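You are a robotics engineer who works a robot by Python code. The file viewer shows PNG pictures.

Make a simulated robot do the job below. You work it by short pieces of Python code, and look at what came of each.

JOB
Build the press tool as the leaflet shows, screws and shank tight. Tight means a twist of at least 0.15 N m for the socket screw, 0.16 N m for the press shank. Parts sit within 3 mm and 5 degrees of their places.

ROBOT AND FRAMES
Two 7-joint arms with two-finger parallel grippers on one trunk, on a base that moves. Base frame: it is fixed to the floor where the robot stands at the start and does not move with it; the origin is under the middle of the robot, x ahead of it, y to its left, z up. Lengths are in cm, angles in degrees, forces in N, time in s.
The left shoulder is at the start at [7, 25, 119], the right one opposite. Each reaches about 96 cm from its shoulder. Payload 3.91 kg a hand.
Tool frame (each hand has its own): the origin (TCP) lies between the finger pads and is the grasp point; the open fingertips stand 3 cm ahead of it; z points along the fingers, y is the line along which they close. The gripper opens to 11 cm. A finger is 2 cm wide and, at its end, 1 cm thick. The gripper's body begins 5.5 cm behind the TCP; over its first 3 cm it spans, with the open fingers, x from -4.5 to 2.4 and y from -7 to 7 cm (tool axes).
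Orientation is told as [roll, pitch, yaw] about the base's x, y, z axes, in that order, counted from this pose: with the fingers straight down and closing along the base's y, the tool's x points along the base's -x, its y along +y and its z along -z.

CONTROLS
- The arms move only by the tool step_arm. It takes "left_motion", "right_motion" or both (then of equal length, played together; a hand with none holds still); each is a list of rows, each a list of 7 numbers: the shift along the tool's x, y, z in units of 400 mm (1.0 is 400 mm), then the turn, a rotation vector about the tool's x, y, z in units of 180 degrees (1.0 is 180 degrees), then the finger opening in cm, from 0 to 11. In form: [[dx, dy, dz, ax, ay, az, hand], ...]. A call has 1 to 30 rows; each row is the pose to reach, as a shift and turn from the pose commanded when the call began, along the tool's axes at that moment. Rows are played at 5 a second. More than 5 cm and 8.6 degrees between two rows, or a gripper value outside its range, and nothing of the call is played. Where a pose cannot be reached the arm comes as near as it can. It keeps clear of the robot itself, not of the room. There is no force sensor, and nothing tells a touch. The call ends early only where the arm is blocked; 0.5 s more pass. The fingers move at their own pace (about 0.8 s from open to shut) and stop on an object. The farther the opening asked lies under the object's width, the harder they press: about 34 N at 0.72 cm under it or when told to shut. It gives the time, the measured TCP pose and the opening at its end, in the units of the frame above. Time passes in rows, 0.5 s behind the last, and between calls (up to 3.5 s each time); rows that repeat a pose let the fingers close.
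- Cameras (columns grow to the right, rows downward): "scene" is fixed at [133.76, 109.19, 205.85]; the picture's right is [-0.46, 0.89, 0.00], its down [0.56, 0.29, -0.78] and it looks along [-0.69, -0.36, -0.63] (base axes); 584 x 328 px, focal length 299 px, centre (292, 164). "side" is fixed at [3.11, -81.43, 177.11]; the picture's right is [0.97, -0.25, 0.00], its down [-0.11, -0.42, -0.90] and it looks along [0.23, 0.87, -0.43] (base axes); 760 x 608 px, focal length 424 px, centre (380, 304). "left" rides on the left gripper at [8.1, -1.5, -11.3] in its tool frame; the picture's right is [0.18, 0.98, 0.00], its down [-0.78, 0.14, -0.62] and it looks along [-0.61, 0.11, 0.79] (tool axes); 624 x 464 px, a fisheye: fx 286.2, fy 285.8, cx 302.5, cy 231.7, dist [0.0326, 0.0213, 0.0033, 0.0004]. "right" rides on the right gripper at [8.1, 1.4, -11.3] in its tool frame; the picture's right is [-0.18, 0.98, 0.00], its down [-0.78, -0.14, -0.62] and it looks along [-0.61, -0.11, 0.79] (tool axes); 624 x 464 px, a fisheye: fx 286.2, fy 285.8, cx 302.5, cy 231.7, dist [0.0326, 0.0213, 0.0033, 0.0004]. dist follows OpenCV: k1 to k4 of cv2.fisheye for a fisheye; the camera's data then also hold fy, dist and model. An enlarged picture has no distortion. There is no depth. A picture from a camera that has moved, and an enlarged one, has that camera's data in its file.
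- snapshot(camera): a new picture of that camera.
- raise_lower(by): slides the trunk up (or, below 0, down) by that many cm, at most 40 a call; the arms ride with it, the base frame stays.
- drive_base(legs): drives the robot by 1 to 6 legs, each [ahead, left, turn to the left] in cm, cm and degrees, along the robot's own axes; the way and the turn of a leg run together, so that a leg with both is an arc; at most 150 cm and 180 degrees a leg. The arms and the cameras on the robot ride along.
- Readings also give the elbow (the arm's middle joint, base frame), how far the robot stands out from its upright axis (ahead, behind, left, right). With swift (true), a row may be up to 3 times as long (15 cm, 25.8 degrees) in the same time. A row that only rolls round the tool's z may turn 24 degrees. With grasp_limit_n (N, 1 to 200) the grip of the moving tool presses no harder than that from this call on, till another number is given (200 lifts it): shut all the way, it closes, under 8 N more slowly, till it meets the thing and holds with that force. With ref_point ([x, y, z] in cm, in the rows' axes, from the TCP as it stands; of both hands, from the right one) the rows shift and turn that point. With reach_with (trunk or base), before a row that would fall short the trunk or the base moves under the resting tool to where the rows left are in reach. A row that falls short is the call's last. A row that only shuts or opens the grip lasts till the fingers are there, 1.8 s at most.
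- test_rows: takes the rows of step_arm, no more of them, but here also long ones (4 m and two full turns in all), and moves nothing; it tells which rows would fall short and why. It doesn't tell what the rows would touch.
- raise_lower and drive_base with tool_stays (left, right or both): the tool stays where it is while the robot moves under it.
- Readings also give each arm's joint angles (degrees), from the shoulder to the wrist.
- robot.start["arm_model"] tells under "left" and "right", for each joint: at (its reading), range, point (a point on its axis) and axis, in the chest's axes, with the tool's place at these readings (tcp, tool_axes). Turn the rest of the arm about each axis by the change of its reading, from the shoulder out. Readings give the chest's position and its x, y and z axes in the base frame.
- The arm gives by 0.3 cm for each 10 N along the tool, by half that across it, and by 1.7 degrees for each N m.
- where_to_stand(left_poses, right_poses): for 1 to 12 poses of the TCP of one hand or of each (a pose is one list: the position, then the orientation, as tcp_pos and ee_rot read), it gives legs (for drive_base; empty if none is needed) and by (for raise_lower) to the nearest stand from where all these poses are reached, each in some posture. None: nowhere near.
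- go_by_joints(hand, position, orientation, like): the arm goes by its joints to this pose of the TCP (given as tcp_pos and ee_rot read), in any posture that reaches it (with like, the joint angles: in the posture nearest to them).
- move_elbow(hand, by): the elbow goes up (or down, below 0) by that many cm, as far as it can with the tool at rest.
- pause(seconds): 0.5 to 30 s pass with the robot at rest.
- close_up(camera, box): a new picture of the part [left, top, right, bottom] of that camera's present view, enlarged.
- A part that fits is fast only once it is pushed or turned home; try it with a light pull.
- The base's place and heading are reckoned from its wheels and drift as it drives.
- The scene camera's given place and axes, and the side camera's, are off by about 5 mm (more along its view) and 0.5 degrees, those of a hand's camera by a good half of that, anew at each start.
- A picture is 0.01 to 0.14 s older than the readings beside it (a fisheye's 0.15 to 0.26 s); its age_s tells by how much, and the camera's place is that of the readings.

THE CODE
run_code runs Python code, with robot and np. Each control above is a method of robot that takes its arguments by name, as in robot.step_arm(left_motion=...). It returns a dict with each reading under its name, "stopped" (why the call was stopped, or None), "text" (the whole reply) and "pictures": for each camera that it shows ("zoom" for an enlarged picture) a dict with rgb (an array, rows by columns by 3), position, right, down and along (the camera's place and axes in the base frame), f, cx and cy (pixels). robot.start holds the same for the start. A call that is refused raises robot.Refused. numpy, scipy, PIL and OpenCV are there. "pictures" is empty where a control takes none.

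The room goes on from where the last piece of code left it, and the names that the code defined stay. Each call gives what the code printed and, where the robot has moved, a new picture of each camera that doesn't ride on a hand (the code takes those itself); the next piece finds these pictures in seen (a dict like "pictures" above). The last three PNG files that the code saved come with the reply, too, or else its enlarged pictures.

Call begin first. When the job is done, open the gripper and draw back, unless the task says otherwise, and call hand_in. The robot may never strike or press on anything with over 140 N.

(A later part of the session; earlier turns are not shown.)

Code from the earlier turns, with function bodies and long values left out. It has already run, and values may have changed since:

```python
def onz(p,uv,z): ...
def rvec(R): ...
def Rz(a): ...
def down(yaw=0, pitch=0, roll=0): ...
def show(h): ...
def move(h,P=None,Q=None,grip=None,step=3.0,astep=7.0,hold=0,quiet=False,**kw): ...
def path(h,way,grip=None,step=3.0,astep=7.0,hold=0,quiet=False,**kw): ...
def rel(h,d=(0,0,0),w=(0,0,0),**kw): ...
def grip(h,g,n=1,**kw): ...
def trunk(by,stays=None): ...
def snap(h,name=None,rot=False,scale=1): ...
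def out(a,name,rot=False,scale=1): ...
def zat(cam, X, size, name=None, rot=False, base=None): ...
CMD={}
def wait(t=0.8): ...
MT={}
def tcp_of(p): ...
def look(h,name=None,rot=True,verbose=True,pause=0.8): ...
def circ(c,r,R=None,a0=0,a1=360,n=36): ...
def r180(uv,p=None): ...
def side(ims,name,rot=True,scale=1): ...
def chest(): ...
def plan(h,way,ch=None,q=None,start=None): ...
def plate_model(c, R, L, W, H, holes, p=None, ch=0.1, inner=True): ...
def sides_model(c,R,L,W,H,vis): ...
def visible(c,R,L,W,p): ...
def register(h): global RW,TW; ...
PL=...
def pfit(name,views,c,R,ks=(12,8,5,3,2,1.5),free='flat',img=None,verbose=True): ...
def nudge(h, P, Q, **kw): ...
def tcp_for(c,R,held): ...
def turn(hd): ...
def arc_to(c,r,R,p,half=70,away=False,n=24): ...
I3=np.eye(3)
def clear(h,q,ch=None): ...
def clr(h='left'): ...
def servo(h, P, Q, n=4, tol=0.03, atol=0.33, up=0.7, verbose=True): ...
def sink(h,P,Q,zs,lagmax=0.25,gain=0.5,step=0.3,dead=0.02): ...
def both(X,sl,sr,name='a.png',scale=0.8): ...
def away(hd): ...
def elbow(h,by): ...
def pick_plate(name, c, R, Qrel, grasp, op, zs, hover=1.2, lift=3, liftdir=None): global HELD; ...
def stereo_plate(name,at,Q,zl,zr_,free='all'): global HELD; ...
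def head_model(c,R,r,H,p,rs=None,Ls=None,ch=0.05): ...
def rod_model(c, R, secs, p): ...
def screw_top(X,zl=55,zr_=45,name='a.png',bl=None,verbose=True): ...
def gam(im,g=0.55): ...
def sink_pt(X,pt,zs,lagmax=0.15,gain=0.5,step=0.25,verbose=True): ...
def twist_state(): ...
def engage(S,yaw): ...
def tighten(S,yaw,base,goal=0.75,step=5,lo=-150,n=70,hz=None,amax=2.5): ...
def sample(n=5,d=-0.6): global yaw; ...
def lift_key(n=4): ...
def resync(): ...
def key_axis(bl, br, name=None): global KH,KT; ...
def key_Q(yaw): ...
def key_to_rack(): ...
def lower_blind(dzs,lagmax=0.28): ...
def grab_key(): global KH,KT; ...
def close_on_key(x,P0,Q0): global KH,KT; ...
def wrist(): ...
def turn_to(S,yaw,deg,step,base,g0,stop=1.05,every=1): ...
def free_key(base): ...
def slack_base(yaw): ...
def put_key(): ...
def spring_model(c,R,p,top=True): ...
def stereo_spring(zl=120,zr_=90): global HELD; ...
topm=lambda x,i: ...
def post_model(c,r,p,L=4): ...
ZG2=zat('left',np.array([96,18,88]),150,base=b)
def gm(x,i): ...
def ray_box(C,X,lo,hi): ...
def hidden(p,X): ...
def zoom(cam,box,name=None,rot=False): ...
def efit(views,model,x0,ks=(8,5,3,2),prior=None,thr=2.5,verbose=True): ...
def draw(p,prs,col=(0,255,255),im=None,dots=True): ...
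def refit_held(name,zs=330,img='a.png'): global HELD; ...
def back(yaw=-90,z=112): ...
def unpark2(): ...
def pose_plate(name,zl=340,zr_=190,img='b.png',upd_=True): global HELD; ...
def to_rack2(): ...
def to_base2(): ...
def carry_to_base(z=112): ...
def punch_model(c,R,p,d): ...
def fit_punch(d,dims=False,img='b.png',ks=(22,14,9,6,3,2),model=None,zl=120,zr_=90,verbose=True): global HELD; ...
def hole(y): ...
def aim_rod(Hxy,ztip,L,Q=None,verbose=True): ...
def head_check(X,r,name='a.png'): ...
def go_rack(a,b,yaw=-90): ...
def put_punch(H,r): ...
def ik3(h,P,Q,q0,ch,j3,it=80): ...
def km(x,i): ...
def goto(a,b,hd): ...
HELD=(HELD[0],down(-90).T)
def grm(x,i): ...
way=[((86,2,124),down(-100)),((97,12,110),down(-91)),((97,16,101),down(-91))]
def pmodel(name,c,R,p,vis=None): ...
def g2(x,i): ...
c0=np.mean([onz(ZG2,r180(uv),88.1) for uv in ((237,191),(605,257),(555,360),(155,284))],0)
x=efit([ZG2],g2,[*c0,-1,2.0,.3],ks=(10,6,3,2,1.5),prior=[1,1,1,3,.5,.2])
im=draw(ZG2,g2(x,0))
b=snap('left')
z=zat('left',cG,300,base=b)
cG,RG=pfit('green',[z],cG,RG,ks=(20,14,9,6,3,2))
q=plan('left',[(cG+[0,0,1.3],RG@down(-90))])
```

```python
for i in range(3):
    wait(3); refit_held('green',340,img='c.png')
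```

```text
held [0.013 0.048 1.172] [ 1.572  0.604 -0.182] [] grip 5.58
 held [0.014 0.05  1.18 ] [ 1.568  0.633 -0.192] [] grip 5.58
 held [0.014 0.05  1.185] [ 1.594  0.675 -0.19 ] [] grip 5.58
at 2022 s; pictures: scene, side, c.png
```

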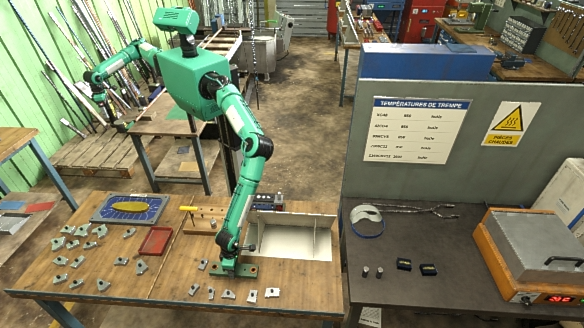

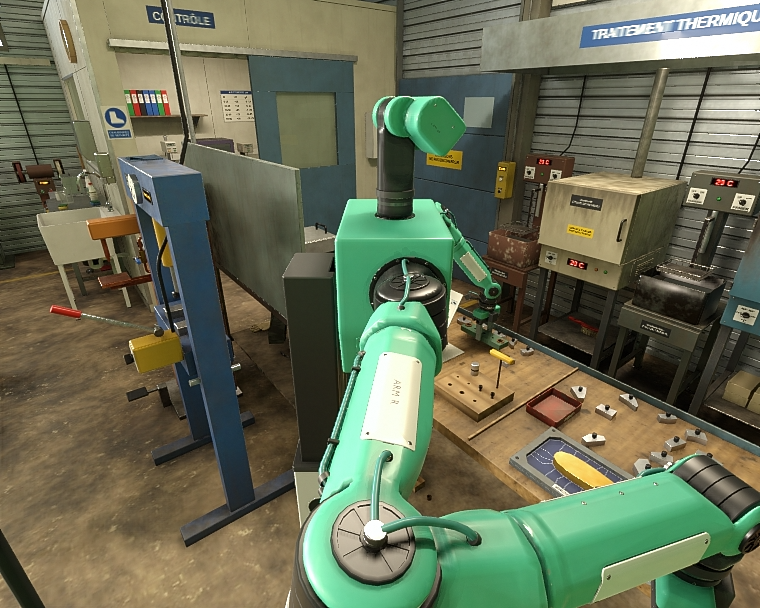

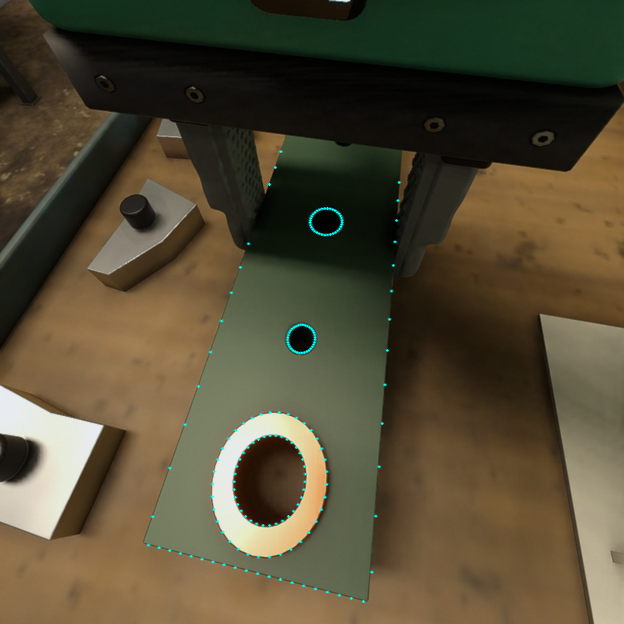

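```python
Qg=CMD['left'][1]
path('left',[((97,17,100),Qg),((97,10,112),Qg),((88,0,122),down(-100)),((71,-8,124),down(-127))],step=1.8,astep=4,quiet=True); wait(0.5); refit_held('green',340,img=None)
assert HELD[0][2]<1.6
turn(-0.6); trunk(-7); move('left',(59,25.3,110),down(-90),step=1.5,quiet=True); register('left')
unpark2()
stereo_plate('green',(58.9,25.25,106),down(-90),340,190); print(rvec(HELD[1]@down(-90)))
```

```text
held [0.012 0.04  1.159] [ 0.929  0.461 -0.13 ] [] grip 5.58
base at [19.954 -8.445] 0.1655334268552373
left P [ 60.08  23.1  117.16] err [-0.2  -0.09  0.2 ] rerr [-0.  -0.1 -0. ] grip 5.58 J [ 104   72 -112  134   88  -81  -28] elb [ 41.  54. 142.] t 2035.1
right P [ 56.34 -61.58 114.13] err [-0.19  0.01  0.1 ] rerr [ 0. -0. -0.] grip 11.0 J [  96  102 -105  122  -96   82 -130] elb [ 21. -73. 138.] t 2035.1
 located left 267 marks, px 0.04 shift [ 0.1  -0.19  0.02  0.02 -0.07  0.18]
registered [ 0.08 -0.19  0.02] [ 0.    0.   -0.19]
right P [ 48.66   3.79 107.82] err [-0.34 -0.21 -0.18] rerr [ 0.1  0.1 -0.2] grip 11.0 J [  79    3 -116  132 -155   73  -94] elb [ 66. -34. 131.] t 2044.6
 efit [ 0.001  0.018  0.066 -0.494 -0.875 -0.055] inl 324 / 430 med 0.46
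  green [ 58.868  25.372 104.873] [ 0.25 -0.13  0.  ]
 held [0.031 0.041 1.094]
[ 0.053 -0.033 -0.08 ]
at 2047 s; pictures: scene, side, b.png
```

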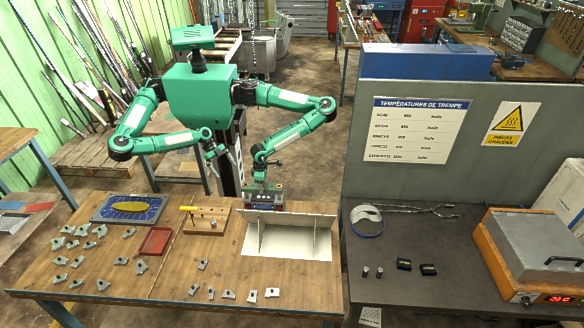

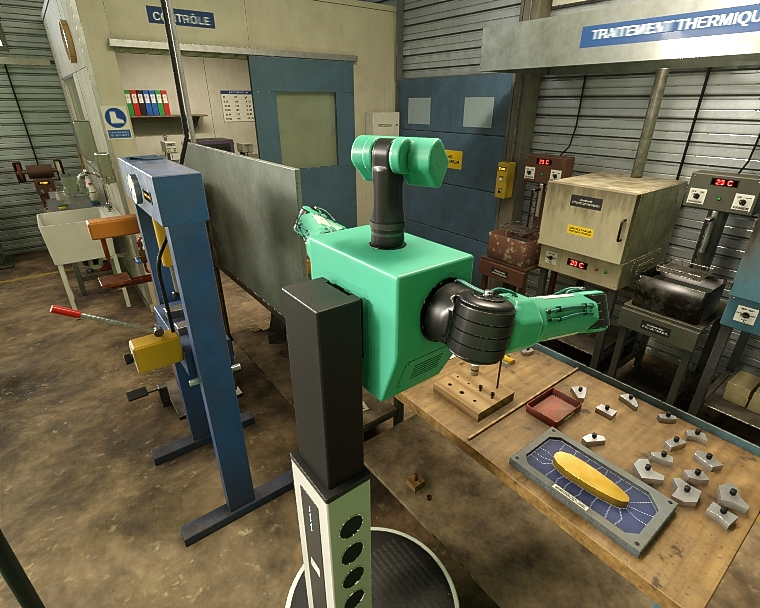

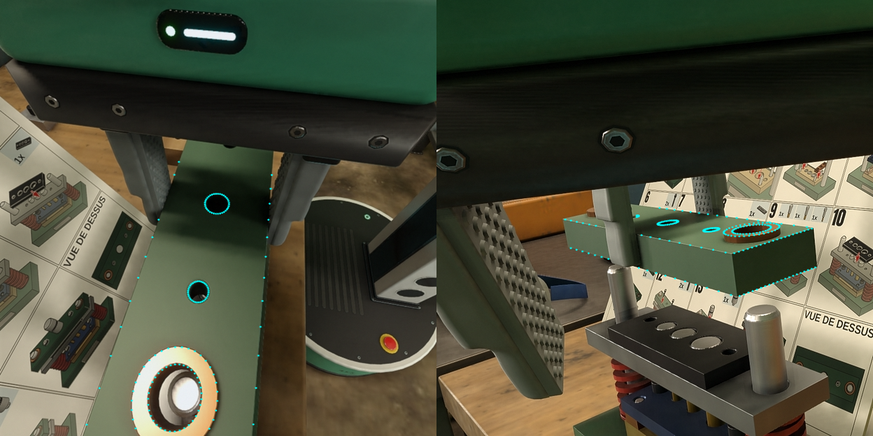

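```python
PC=np.array([58.868,25.238,0]); PR=Rz(-0.2)
Pt,Qt=tcp_for(PC+[0,0,103.35],PR,HELD); servo('left',Pt,Qt); c,R,bl,br=pose_plate('green',img=None)
assert np.linalg.norm((c-PC)[:2])<0.09 and np.abs(rvec(R@PR.T)).max()<0.6
Pt,Qt=tcp_for(PC+[0,0,103.35],PR,HELD); dz=Pt[2]-103.35
b=sink('left',Pt,Qt,np.array([102.95,102.7,102.45,102.1,101.6])+dz,lagmax=0.2,step=0.2)
c,R,bl,br=pose_plate('green')
```

```text
servo err [ 0.    -0.132 -1.523] [-0.25  0.13 -0.21]
  servo err [ 0.028 -0.1   -0.013] [-0.25  0.1  -0.2 ]
  servo err [ 0.029 -0.044  0.095] [-0.25  0.11 -0.2 ]
  servo err [-0.023  0.    -0.087] [-0.25  0.1  -0.19]
  servo err [-0.018  0.061 -0.001] [-0.25  0.11 -0.19]
 plate off [  0.019  -0.07  103.349] rot [ 0.25 -0.06  0.22] held [0.014 0.043 1.1  ]
  z 104.05 lag -0.05 xy [ 0.007 -0.052] rot [0.11 0.01 0.26] grip 5.58
  z 103.80 lag -0.06 xy [0.022 0.034] rot [0.13 0.02 0.27] grip 5.58
  z 103.55 lag 0.01 xy [-0.008  0.04 ] rot [ 0.1  -0.03  0.08] grip 5.58
  z 103.20 lag -0.02 xy [-0.028  0.023] rot [ 0.14 -0.03  0.04] grip 5.58
  z 102.70 lag -0.01 xy [0.016 0.03 ] rot [0.06 0.09 0.1 ] grip 5.58
 plate off [  0.02    0.029 101.598] rot [0.07 0.02 0.02] held [0.013 0.041 1.095]
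at 2063 s; pictures: scene, side, b.png
```

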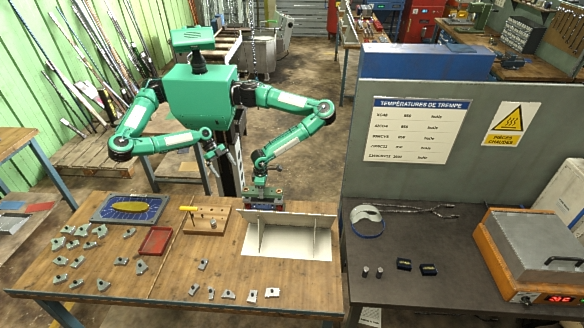

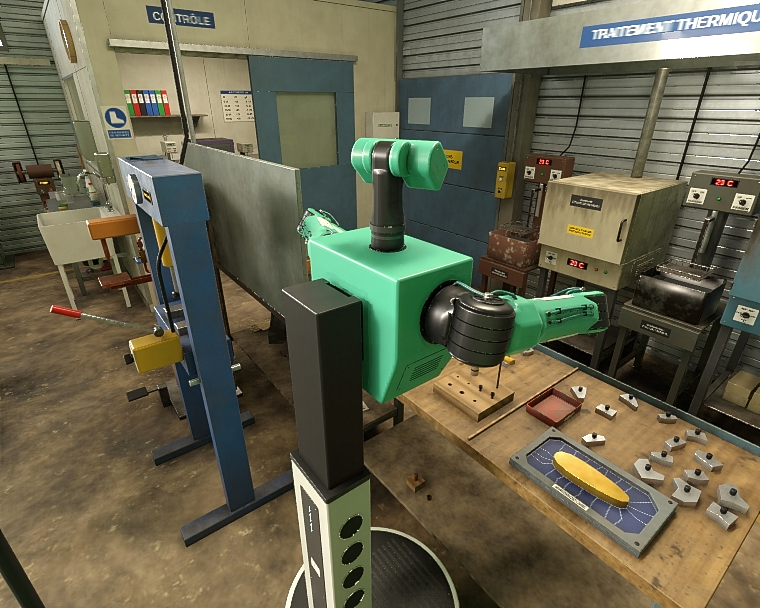

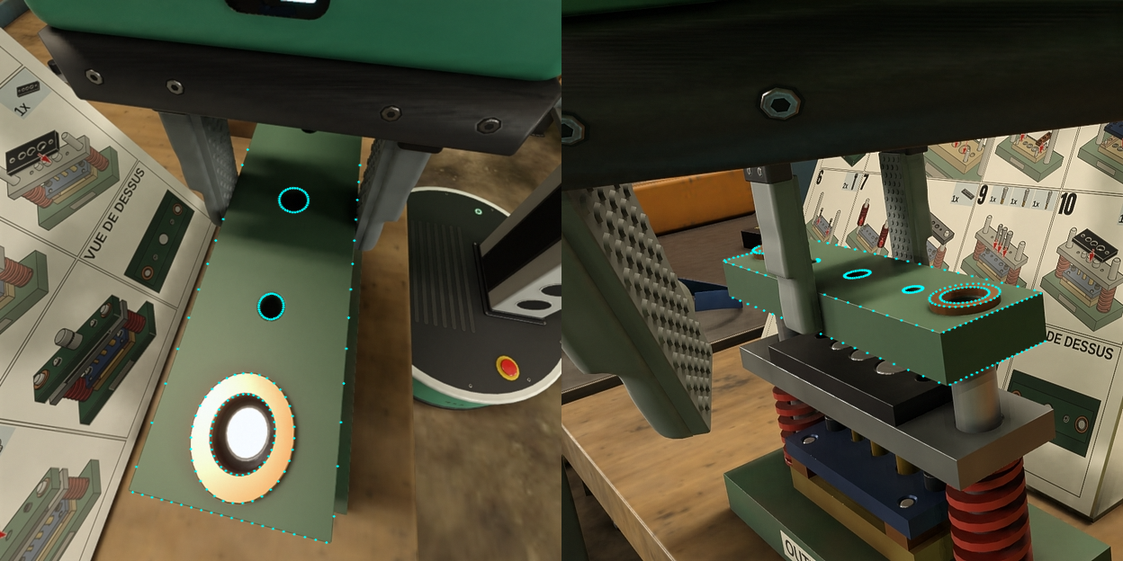

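```python
Pt2=Pt+[0.005,0.02,0]
b=sink('left',Pt2,Qt,np.array([101.0,100.4,99.9,99.55,99.3,99.1,98.95])+dz,lagmax=0.3,step=0.25)
c,R,bl,br=pose_plate('green')
```

```text
z 102.10 lag 0.00 xy [0.021 0.012] rot [-0.01  0.09  0.02] grip 5.58
  z 101.50 lag -0.07 xy [ 0.01  -0.003] rot [0.15 0.07 0.05] grip 5.58
  z 101.00 lag 0.04 xy [-0.006  0.009] rot [0.11 0.01 0.18] grip 5.58
  z 100.65 lag -0.02 xy [-0.005 -0.024] rot [0.13 0.06 0.11] grip 5.58
  z 100.40 lag 0.14 xy [-0.019 -0.02 ] rot [0.22 0.11 0.11] grip 5.58
  z 100.20 lag 0.34 xy [-0.019 -0.026] rot [0.22 0.09 0.08] grip 5.58
  lagging: stop
 plate off [-0.013 -0.001 99.426] rot [0.19 0.17 0.09] held [0.015 0.046 1.112]
at 2071 s; pictures: scene, side, b.png
```

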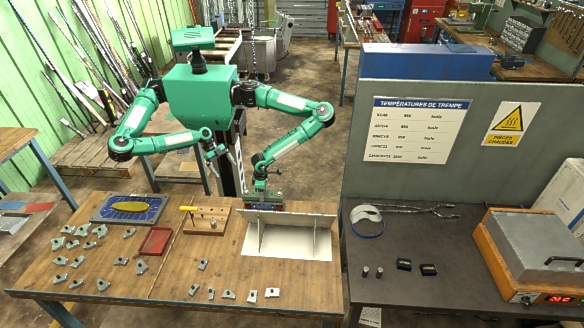

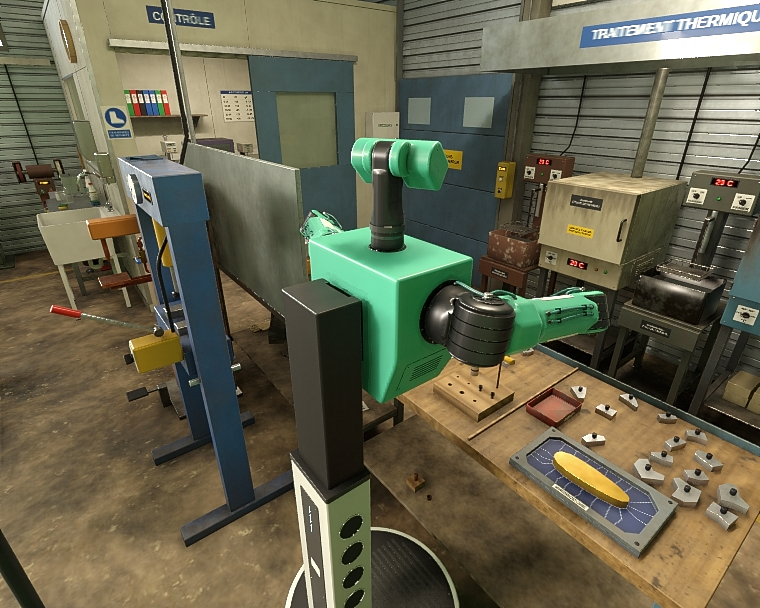

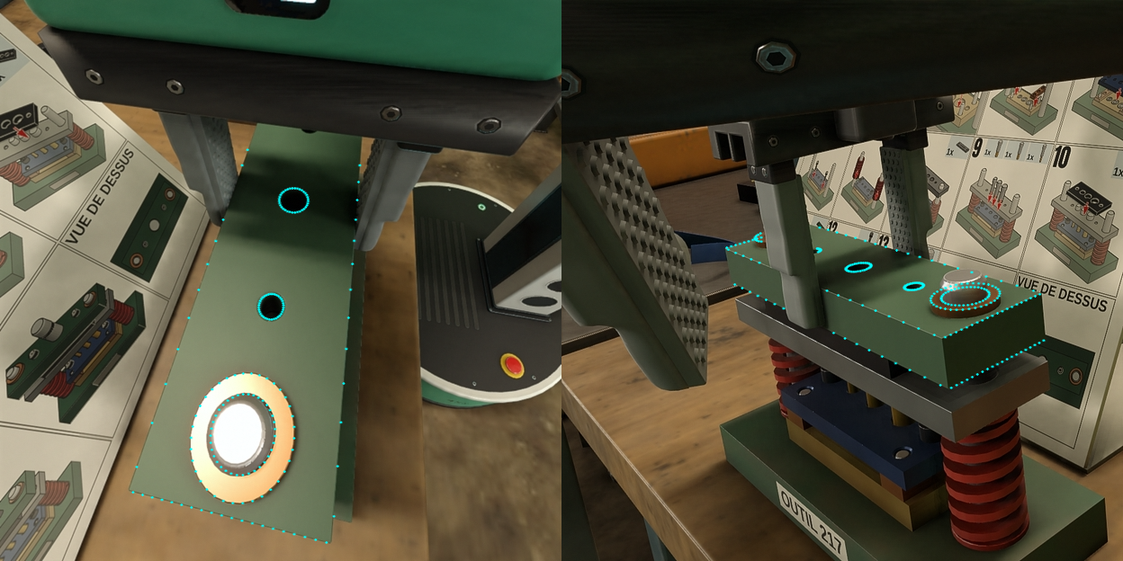

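```python
rel('left',(0,0,-0.12),step=0.12,quiet=True); grip('left',7.6,quiet=True); wait(0.5); rel('left',(0,0,4.5),step=0.8,quiet=True); move('left',(59,23,108),down(-90),step=1.5,quiet=True)
bl=look('left',verbose=False); br=look('right',pause=0,verbose=False); z=zat('left',c,330,base=bl); zr=zat('right',c,190,base=br)
GREEN,RGREEN=pfit('green',[z,zr],c,PR,free='flat',ks=(6,4,2,1.5),img='a.png')
ims=[]
for y in (4.7,0,-4.7):
    H=GREEN+RGREEN@[0,y,0]; t,Rm=MT['left']; move('left',np.r_[(H-down(-90)@t)[:2],106],step=1.5,quiet=True); bl=look('left',verbose=False); print(bl['position']-H)
    ims.append(gam(zat('left',H,40,base=bl),.5))
side(ims,'b.png',scale=0.7)
```

```text
efit [ 0.007 -0.013 -0.007 -0.026] inl 559 / 704 med 0.43
  green [58.862 25.224 99.419] [ 0.    0.   -0.23]
[-0.147  0.083 18.216]
[-0.094  0.108 18.309]
[-0.09  -0.04  18.184]
at 2083 s; pictures: scene, side, a.png, b.png
```

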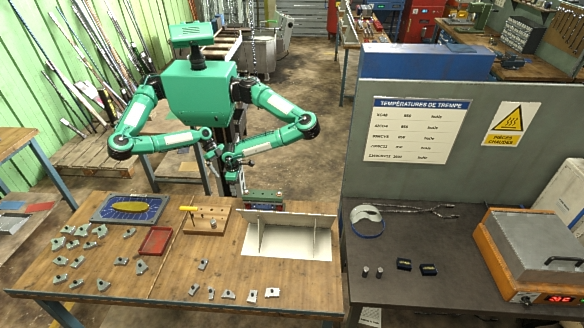

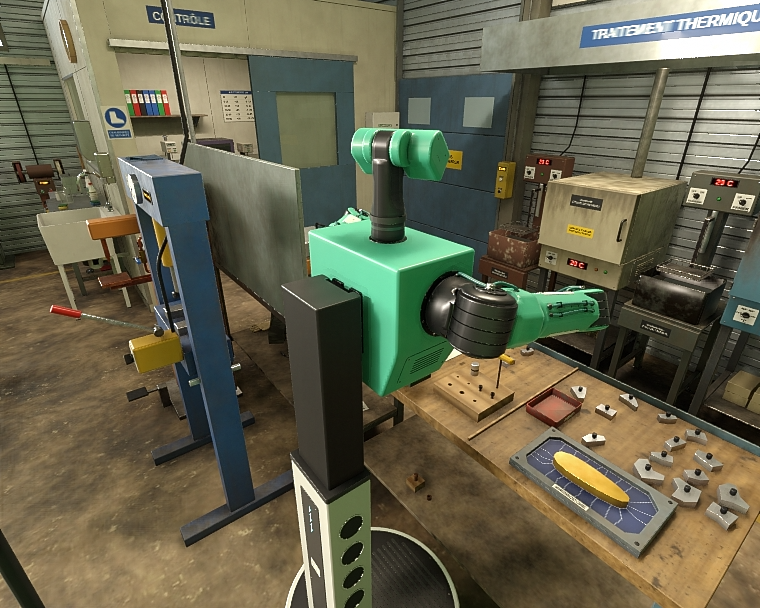

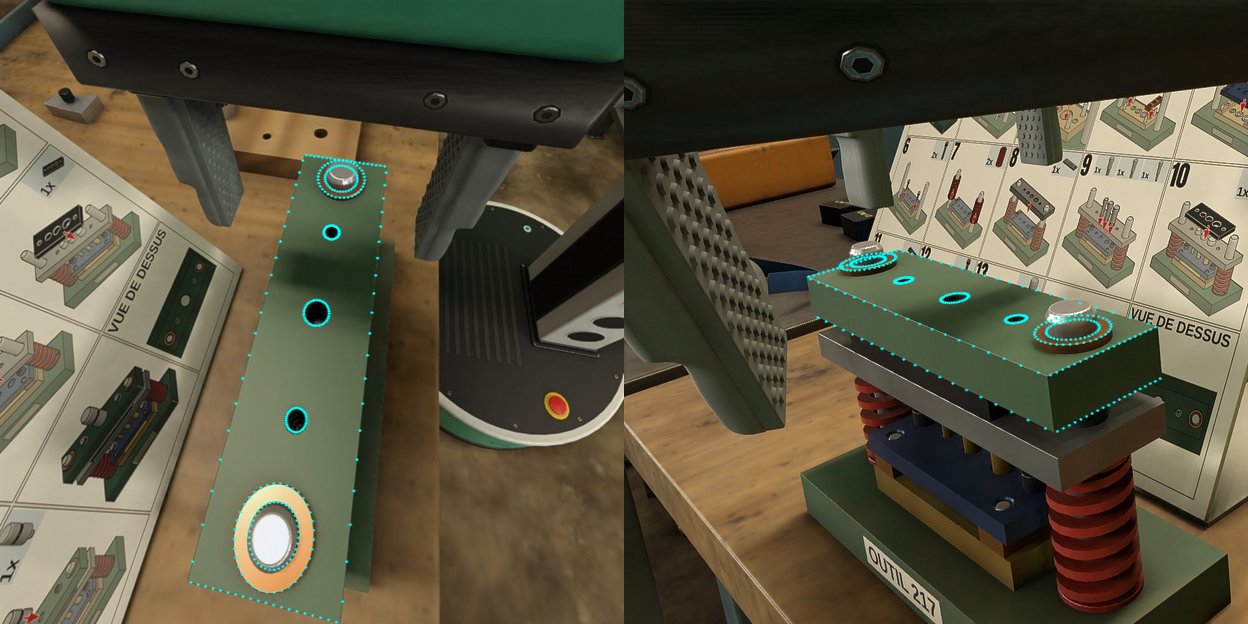

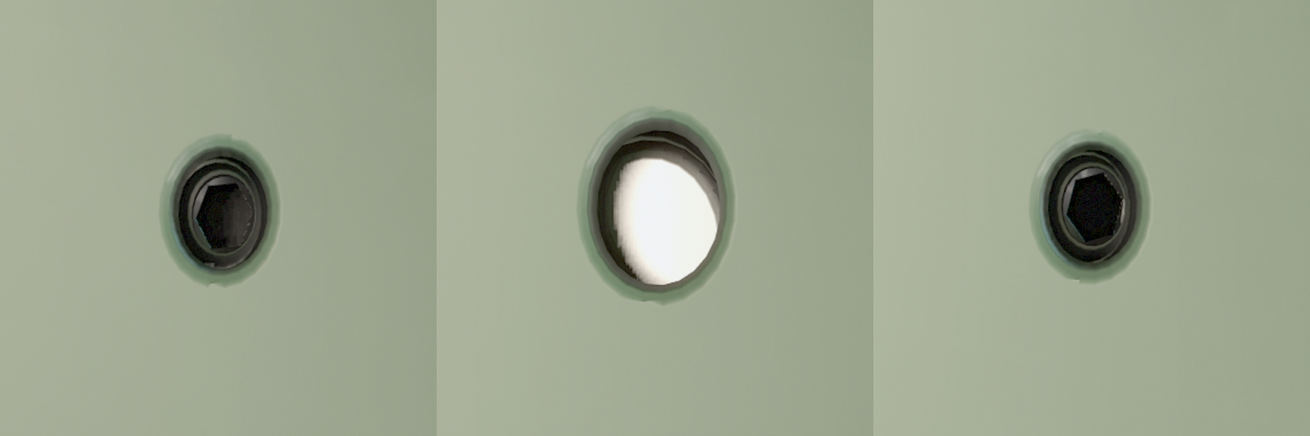

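```python
show('left'); show('right'); print(chest()[0])
move('left',(60,20,110),down(-90),step=2,quiet=True); to_rack2()
q=plan('left',[((64,0,112),down(-150)),((68,-4.9,108),down(-180)),((68,-4.9,93.8),down(-180))])
path('left',[((64,2,112),down(-150)),((68,-4.9,108),down(-180))],grip=3.2,quiet=True); move('left',(68,-4.9,100),step=1.5,quiet=True); wait()
b=snap('left','a.png',rot=True); br=snap('right'); out(zat('right',np.array([70,-6,100]),260,base=br)['rgb'],'b.png',rot=True)
z=zat('left',np.array([68,-7.4,91]),110,base=b); out(gam(z,.7),'c.png',rot=True)
```

```text
left P [ 60.05  12.2  105.97] err [-0.11 -0.02 -0.03] rerr [ 0.2  0.1 -0.2] grip 7.55 J [  85   50 -113  129   69  -72   -7] elb [ 54.  46. 137.] t 2082.7
right P [ 48.67   3.82 107.89] err [-0.33 -0.18 -0.11] rerr [ 0.1  0.2 -0.1] grip 11.0 J [  78    3 -117  131 -157   72  -94] elb [ 66. -34. 131.] t 2082.7
[ 20.324  -8.15  140.66 ]
 plan left [ 64   0 112] J [  91   31 -108  120   82  -75  -60] res 0.00 margin 14 elb [ 62.  36. 141.] wrist [ 64.  -0. 131.]
 plan left [ 68.   -4.9 108. ] J [  88   22 -110  108   82  -71  -92] res 0.00 margin 30 elb [ 65.  30. 139.] wrist [ 68.  -5. 127.]
 plan left [68.  -4.9 93.8] J [  76   18 -116   97   71  -62  -93] res 0.00 margin 31 elb [ 64.  27. 131.] wrist [ 68.  -5. 113.]
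at 2094 s; pictures: scene, side, a.png, b.png, c.png
```

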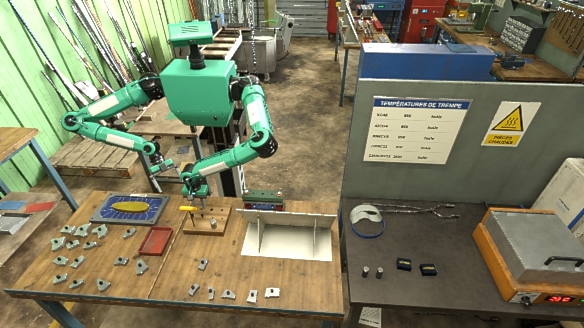

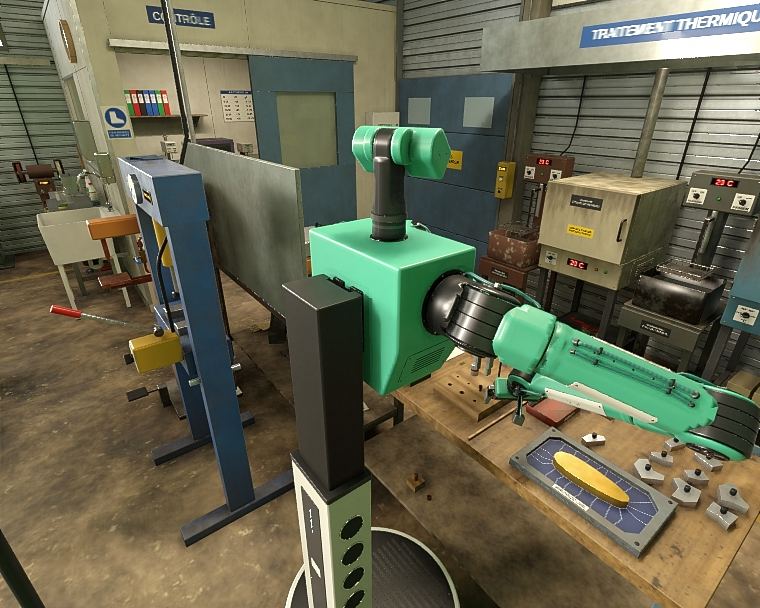

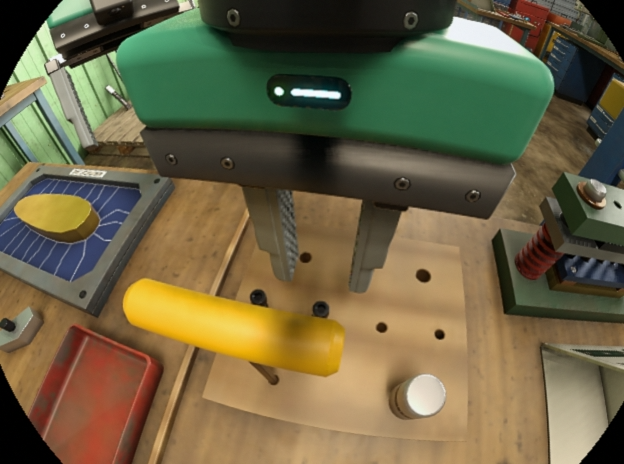

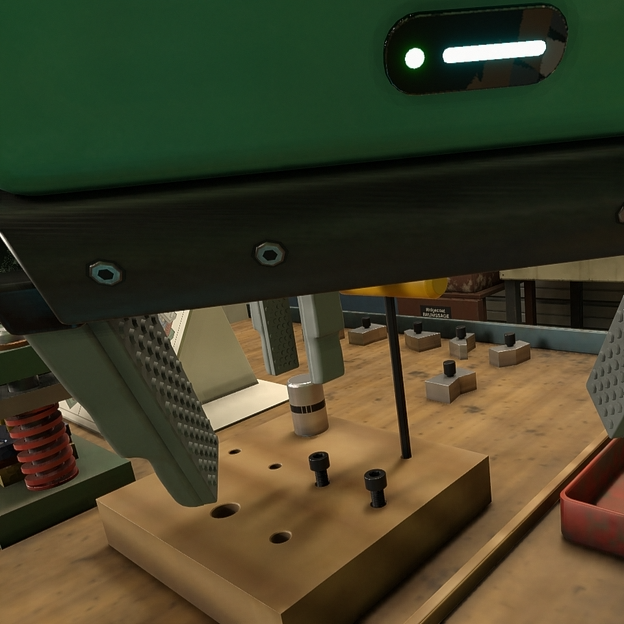

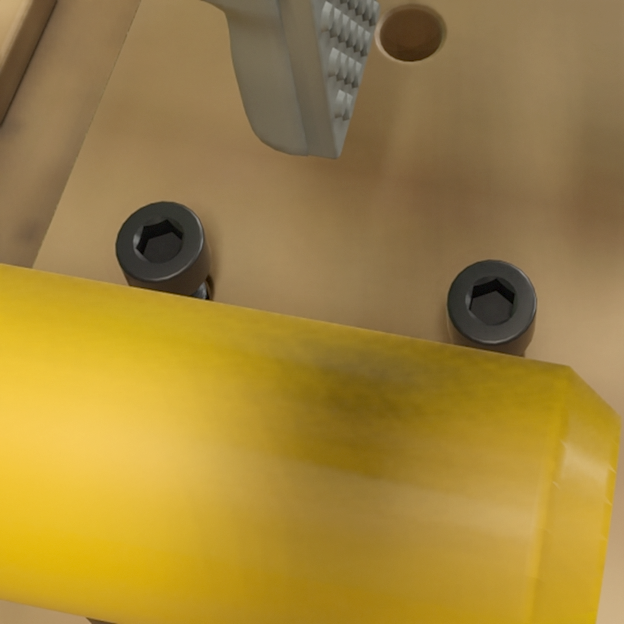

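```python
def fit_rack_screw(c,img='a.png'):
    c=np.array(c,float); b=snap('left'); vs=[zat('left',c,50,base=b),zat('right',c-[0,0,.4],45)]
    mod=lambda x,i:([circ(x[:3]+np.r_[x[3:5],0]-[0,0,.03],.635)] if i==0 else head_model(x[:3],I3,.65,.8,vs[i]))
    x=efit(vs,mod,[*c,0,0],ks=(24,16,10,6,3,2),prior=[1,1,1,.05,.05]); side([draw(p,mod(x,i),im=gam(p,.7)) for i,p in enumerate(vs)],img,scale=0.6)
    return x[:3]+np.r_[x[3:5],0]
S3=fit_rack_screw((68.0,-4.9,91.48)); S4=fit_rack_screw((68.0,-9.89,91.45),'b.png'); print(S3,S4)
nudge('left',S3+[0,0,4.0],down(-180),step=1.0,quiet=True); wait(); print(tcp_of(snap('left'))[0])
b=snap('left'); z=robot.close_up(camera='scene',box=[165,175,225,235])['pictures']['zoom']; out(np.hstack([np.asarray(b['rgb'])[::-1,::-1][:328],z['rgb']]),'c.png')
```

```text
efit [67.986 -4.93  91.647  0.006  0.073] inl 65 / 96 med 0.59
 efit [ 67.667 -10.245  91.882   0.427   0.469] inl 77 / 96 med 0.35
[67.992 -4.857 91.647] [68.094 -9.776 91.882]
[67.902 -5.056 95.637]
at 2096 s; pictures: scene, side, a.png, b.png, c.png
```

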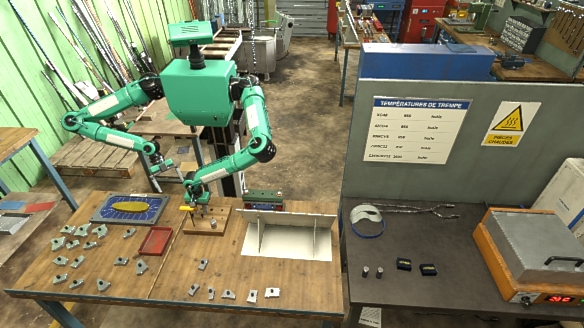

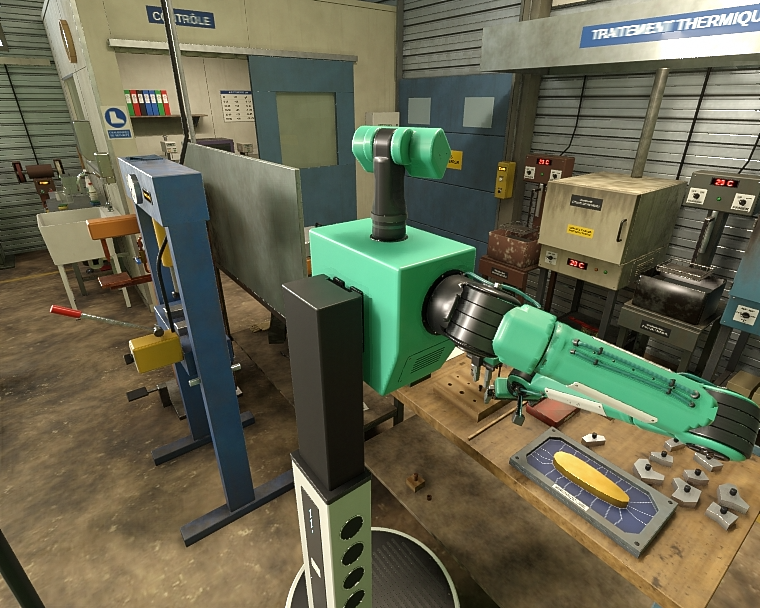

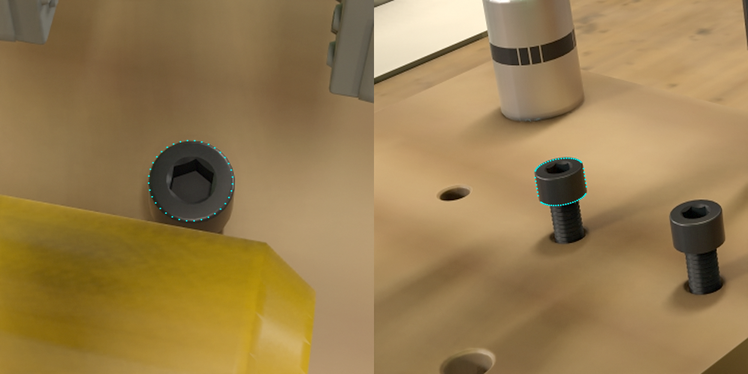

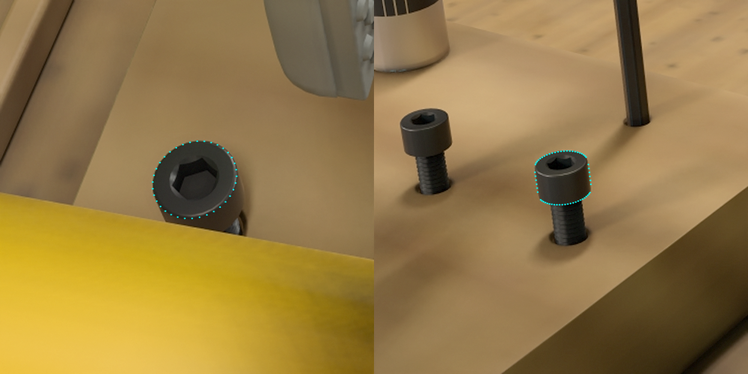

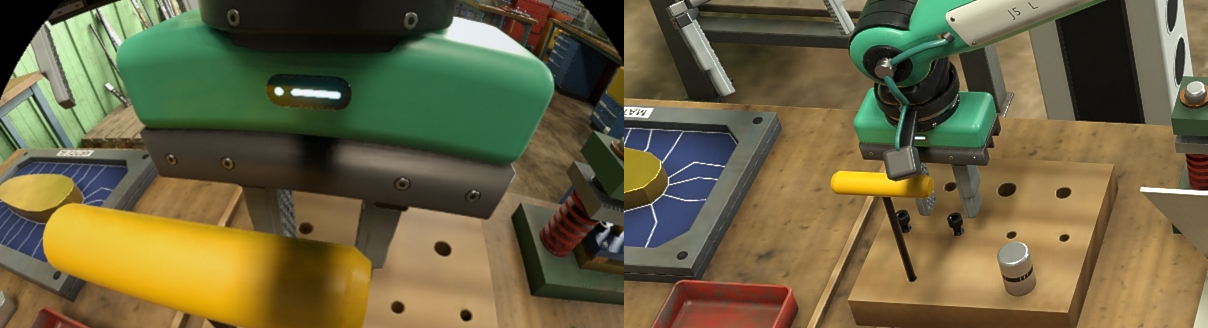

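```python
def take_screw(S):
    global HELD
    P0,Q0=tcp_of(snap('left')); t=CMD['left'][0]+np.r_[S[:2],93.62]-P0
    path('left',[(t+[0,0,1.5],CMD['left'][1]),(t,CMD['left'][1])],step=0.5,quiet=True); wait(0.5); print(tcp_of(snap('left'))[0])
    z0=zat('right',S,60); grip('left',0); rel('left',(0,0,4.0),step=0.6,quiet=True); wait(0.5); z1=zat('right',S+[0,0,2],80)
    side([z0,z1],'c.png',scale=0.6); HELD=(np.array([0,0.04,2.05]),CMD['left'][1].T@I3)
take_screw(S3); show('left')
```

```text
[68.07  -4.733 93.586]
left P [68.11 -4.79 93.63] err [0.06 0.02 0.14] rerr [ 0.1 -0.1  0.1] grip 1.17 J [  76   18 -116   97   70  -62  -93] elb [ 64.  28. 131.] t 2098.2
left P [67.98 -4.81 97.58] err [-0.07  0.    0.09] rerr [ 0.1 -0.1  0.1] grip 1.17 J [  80   20 -115  101   73  -64  -92] elb [ 64.  29. 133.] t 2100.5
at 2100 s; pictures: scene, side, c.png
```

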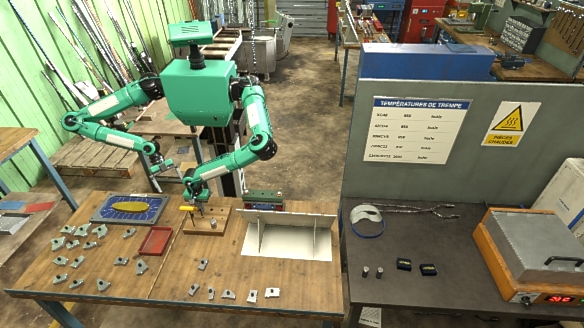

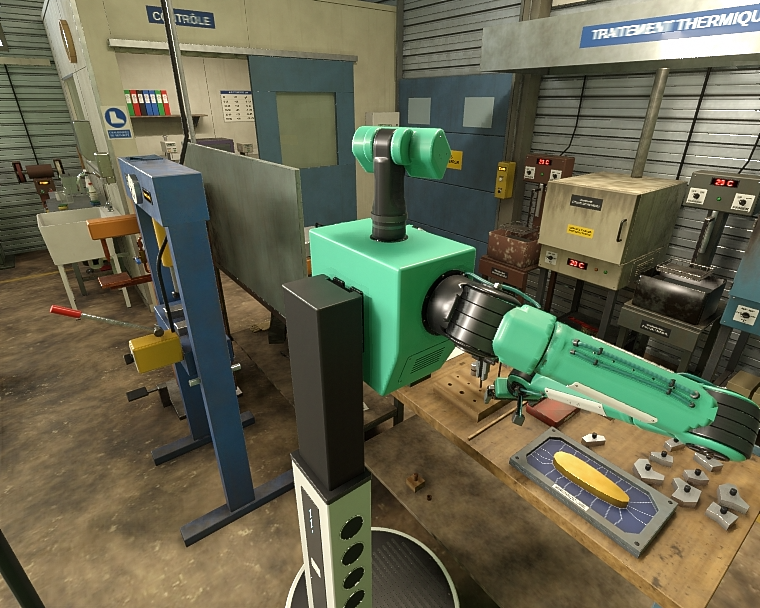

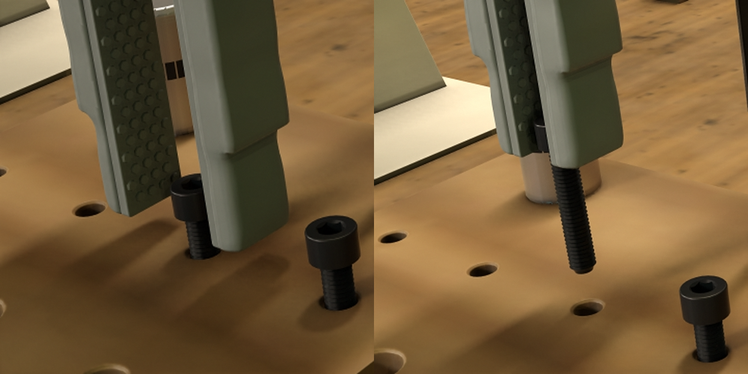

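```python
OBS2=(np.array([49,4,110.5]),down(58,-38))
def screw_model(c,R,p,d):
    return rod_model(c,R,[(0.8+(0.9 if p['cam']=='left' else 0.5),d[-1]-0.15,0.375)],p)[:1]+[arc_to(c-R[:,2]*(d[-1]-0.02),0.28,R,p,half=50)]+head_model(c,R,.65,.8,p)[:2]
def screw_over(y):
    P=CMD['left'][0]; move('left',(P[0],P[1],104),step=1.5,quiet=True); move('left',(P[0]-2,P[1],112),step=2,quiet=True); move('left',(59,25.2+y,112),down(-90),step=2.5,quiet=True); to_base2()
    move('left',(59,25.2+y,108),step=1.5,quiet=True)
    global HELD
    HELD=(HELD[0],down(-90).T)
    c,R,d=fit_punch([4.8],model=screw_model,img=None,zl=100,zr_=75)
    H=GREEN+RGREEN@[0,y,0]; pt,Qr=aim_rod(H,99.85,4.8); c,R,d=fit_punch([4.8],model=screw_model,ks=(8,5,3,2),zl=100,zr_=75); print(H); return H
HLs=screw_over(4.7)
```

```text
efit [-0.01  -0.034  0.08   0.531 -1.286] inl 136 / 193 med 0.46
 top [ 58.839  29.882 106.055] tip [ 58.973  29.931 101.257] lean [-1.604 -0.579] held [-0.034  0.03   1.97 ] dims [4.8]
  tip err [-0.097 -0.012 -1.404] [-0.58  1.6  -0.09]
  tip err [-0.085 -0.106 -0.039] [-0.46  0.54 -0.09]
  tip err [-0.03  -0.078  0.063] [ 0.14  0.03 -0.09]
  tip err [-0.004  0.003  0.   ] [ 0.13  0.02 -0.1 ]
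 efit [-0.002  0.001  0.002  0.088  0.126] inl 134 / 190 med 0.43
 top [ 58.876  29.93  104.655] tip [58.867 29.925 99.855] lean [0.103 0.052] held [-0.033  0.028  1.967] dims [4.8]
[58.881 29.924 99.419]
at 2119 s; pictures: scene, side, b.png
```

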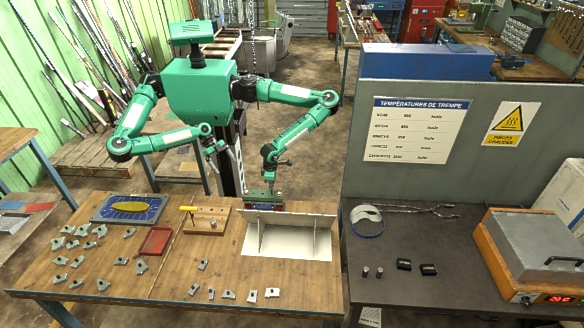

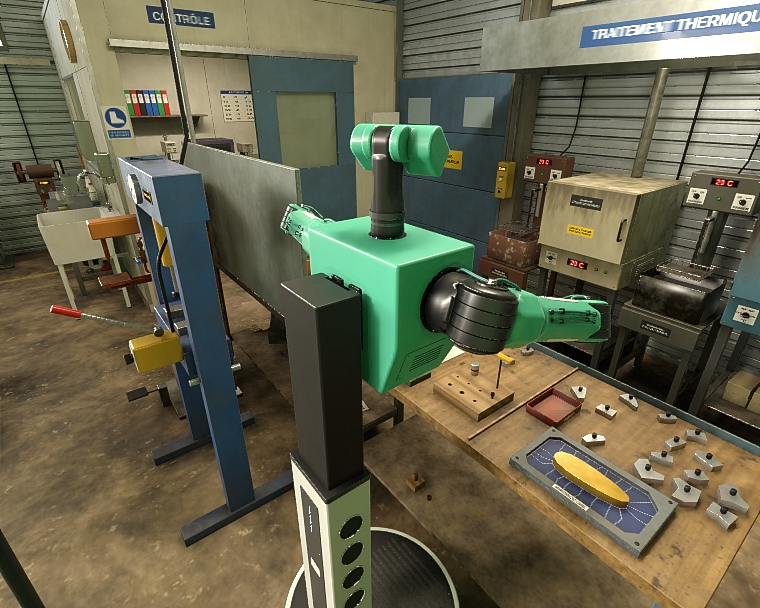

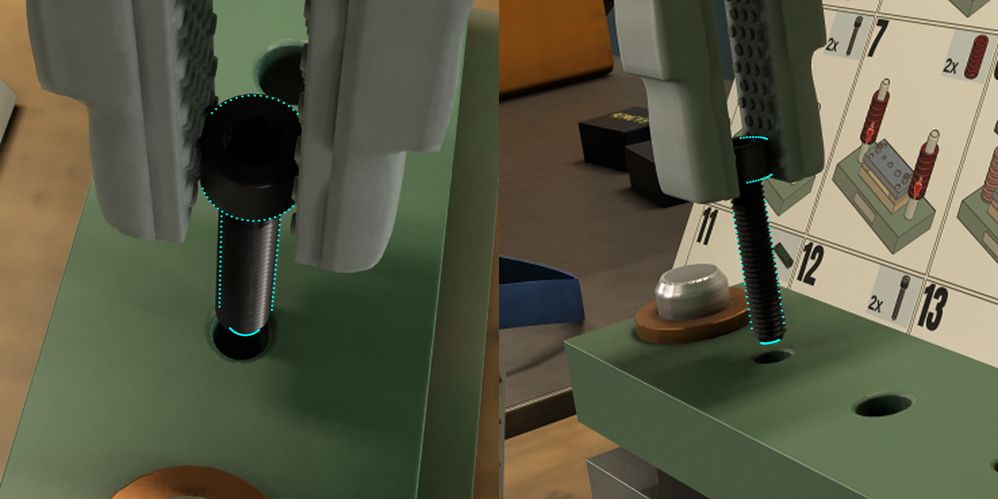

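```python
def put_screw(H):
    pt=HELD[0]-HELD[1][:,2]*4.8
    t0,lag,b=sink_pt(H,pt,[99.45,99.2,98.8,98.1,97.5,97.15,96.8,96.4,96.2,96.0,95.85],lagmax=0.13,step=0.25)
    if t0[2]<96.4:
        grip('left',3.0,quiet=True); wait(0.5); rel('left',(0,0,3),step=0.7,quiet=True); x,vs=screw_top(np.r_[H[:2],t0[2]+4.8]); return x
    both(np.r_[H[:2],100],100,70)
SL=put_screw(HLs)
```

```text
z 99.45 at 99.45 lag 0.00 xy [0.018 0.012] grip 1.17
  z 99.20 at 99.23 lag 0.03 xy [0.034 0.016] grip 1.17
  z 98.80 at 98.83 lag 0.03 xy [-0.029 -0.001] grip 1.17
  z 98.10 at 98.13 lag 0.03 xy [-0.041  0.047] grip 1.17
  z 97.50 at 97.48 lag -0.02 xy [0.005 0.07 ] grip 1.17
  z 97.15 at 97.20 lag 0.05 xy [ 0.056 -0.033] grip 1.17
  z 96.80 at 96.80 lag -0.00 xy [ 0.097 -0.045] grip 1.17
  z 96.40 at 96.39 lag -0.01 xy [-0.003 -0.005] grip 1.17
  z 96.20 at 96.17 lag -0.03 xy [-0.041 -0.002] grip 1.17
  z 96.00 at 96.06 lag 0.06 xy [-0.007  0.01 ] grip 1.17
  z 95.85 at 96.06 lag 0.21 xy [0.003 0.013] grip 1.17
 efit [ 58.902  29.941 100.876] inl 61 / 120 med 0.92
at 2135 s; pictures: scene, side, a.png
```

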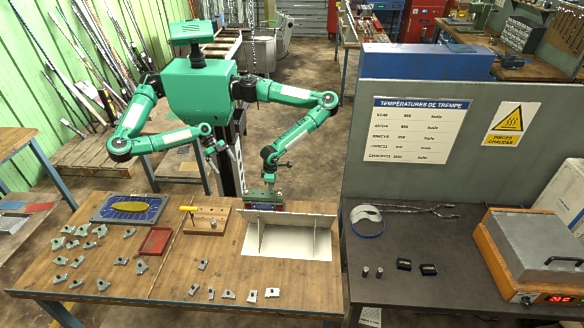

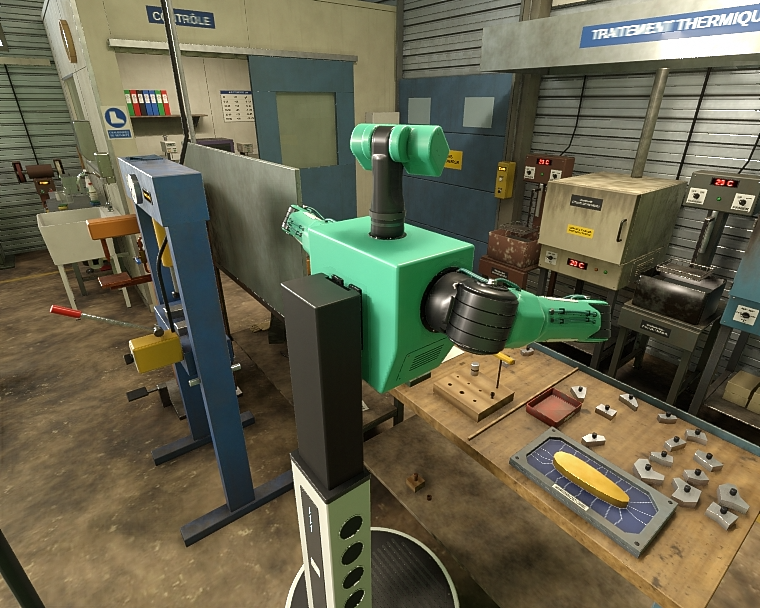

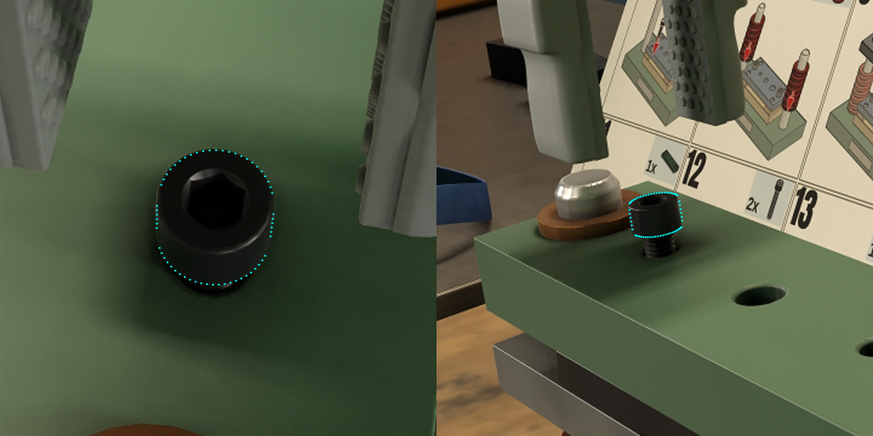

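```python
move('left',(60,22,110),down(-90),step=2,quiet=True); to_rack2()
path('left',[((64,2,112),down(-150)),((68,-9.85,108),down(-180))],grip=3.2,quiet=True); move('left',(68,-9.85,100.5),step=1.5,quiet=True); wait()
b=snap('left'); c=np.array([68.03,-9.85,91.55]); z=zat('left',c,50,base=b)
x=efit([z],lambda x,i:[circ([x[0],x[1],91.52],.635)],c[:2],ks=(24,16,10,6,3,2)); S4=np.r_[x,91.55]; side([draw(z,[circ([x[0],x[1],91.52],.635)],im=gam(z,.7))],'a.png',scale=0.6)
assert np.linalg.norm(S4-c)<0.3
nudge('left',S4+[0,0,4.1],down(-180),step=1.0,quiet=True); wait(); take_screw(S4)
```

```text
efit [67.882 -9.981] inl 26 / 36 med 0.37
[67.932 -9.901 93.601]
left P [67.9  -9.98 93.58] err [-0.06  0.    0.01] rerr [ 0.1 -0.3  0.1] grip 1.15 J [  74   12 -114   93   71  -65  -92] elb [ 65.  24. 129.] t 2150.3
at 2153 s; pictures: scene, side, a.png, c.png
```

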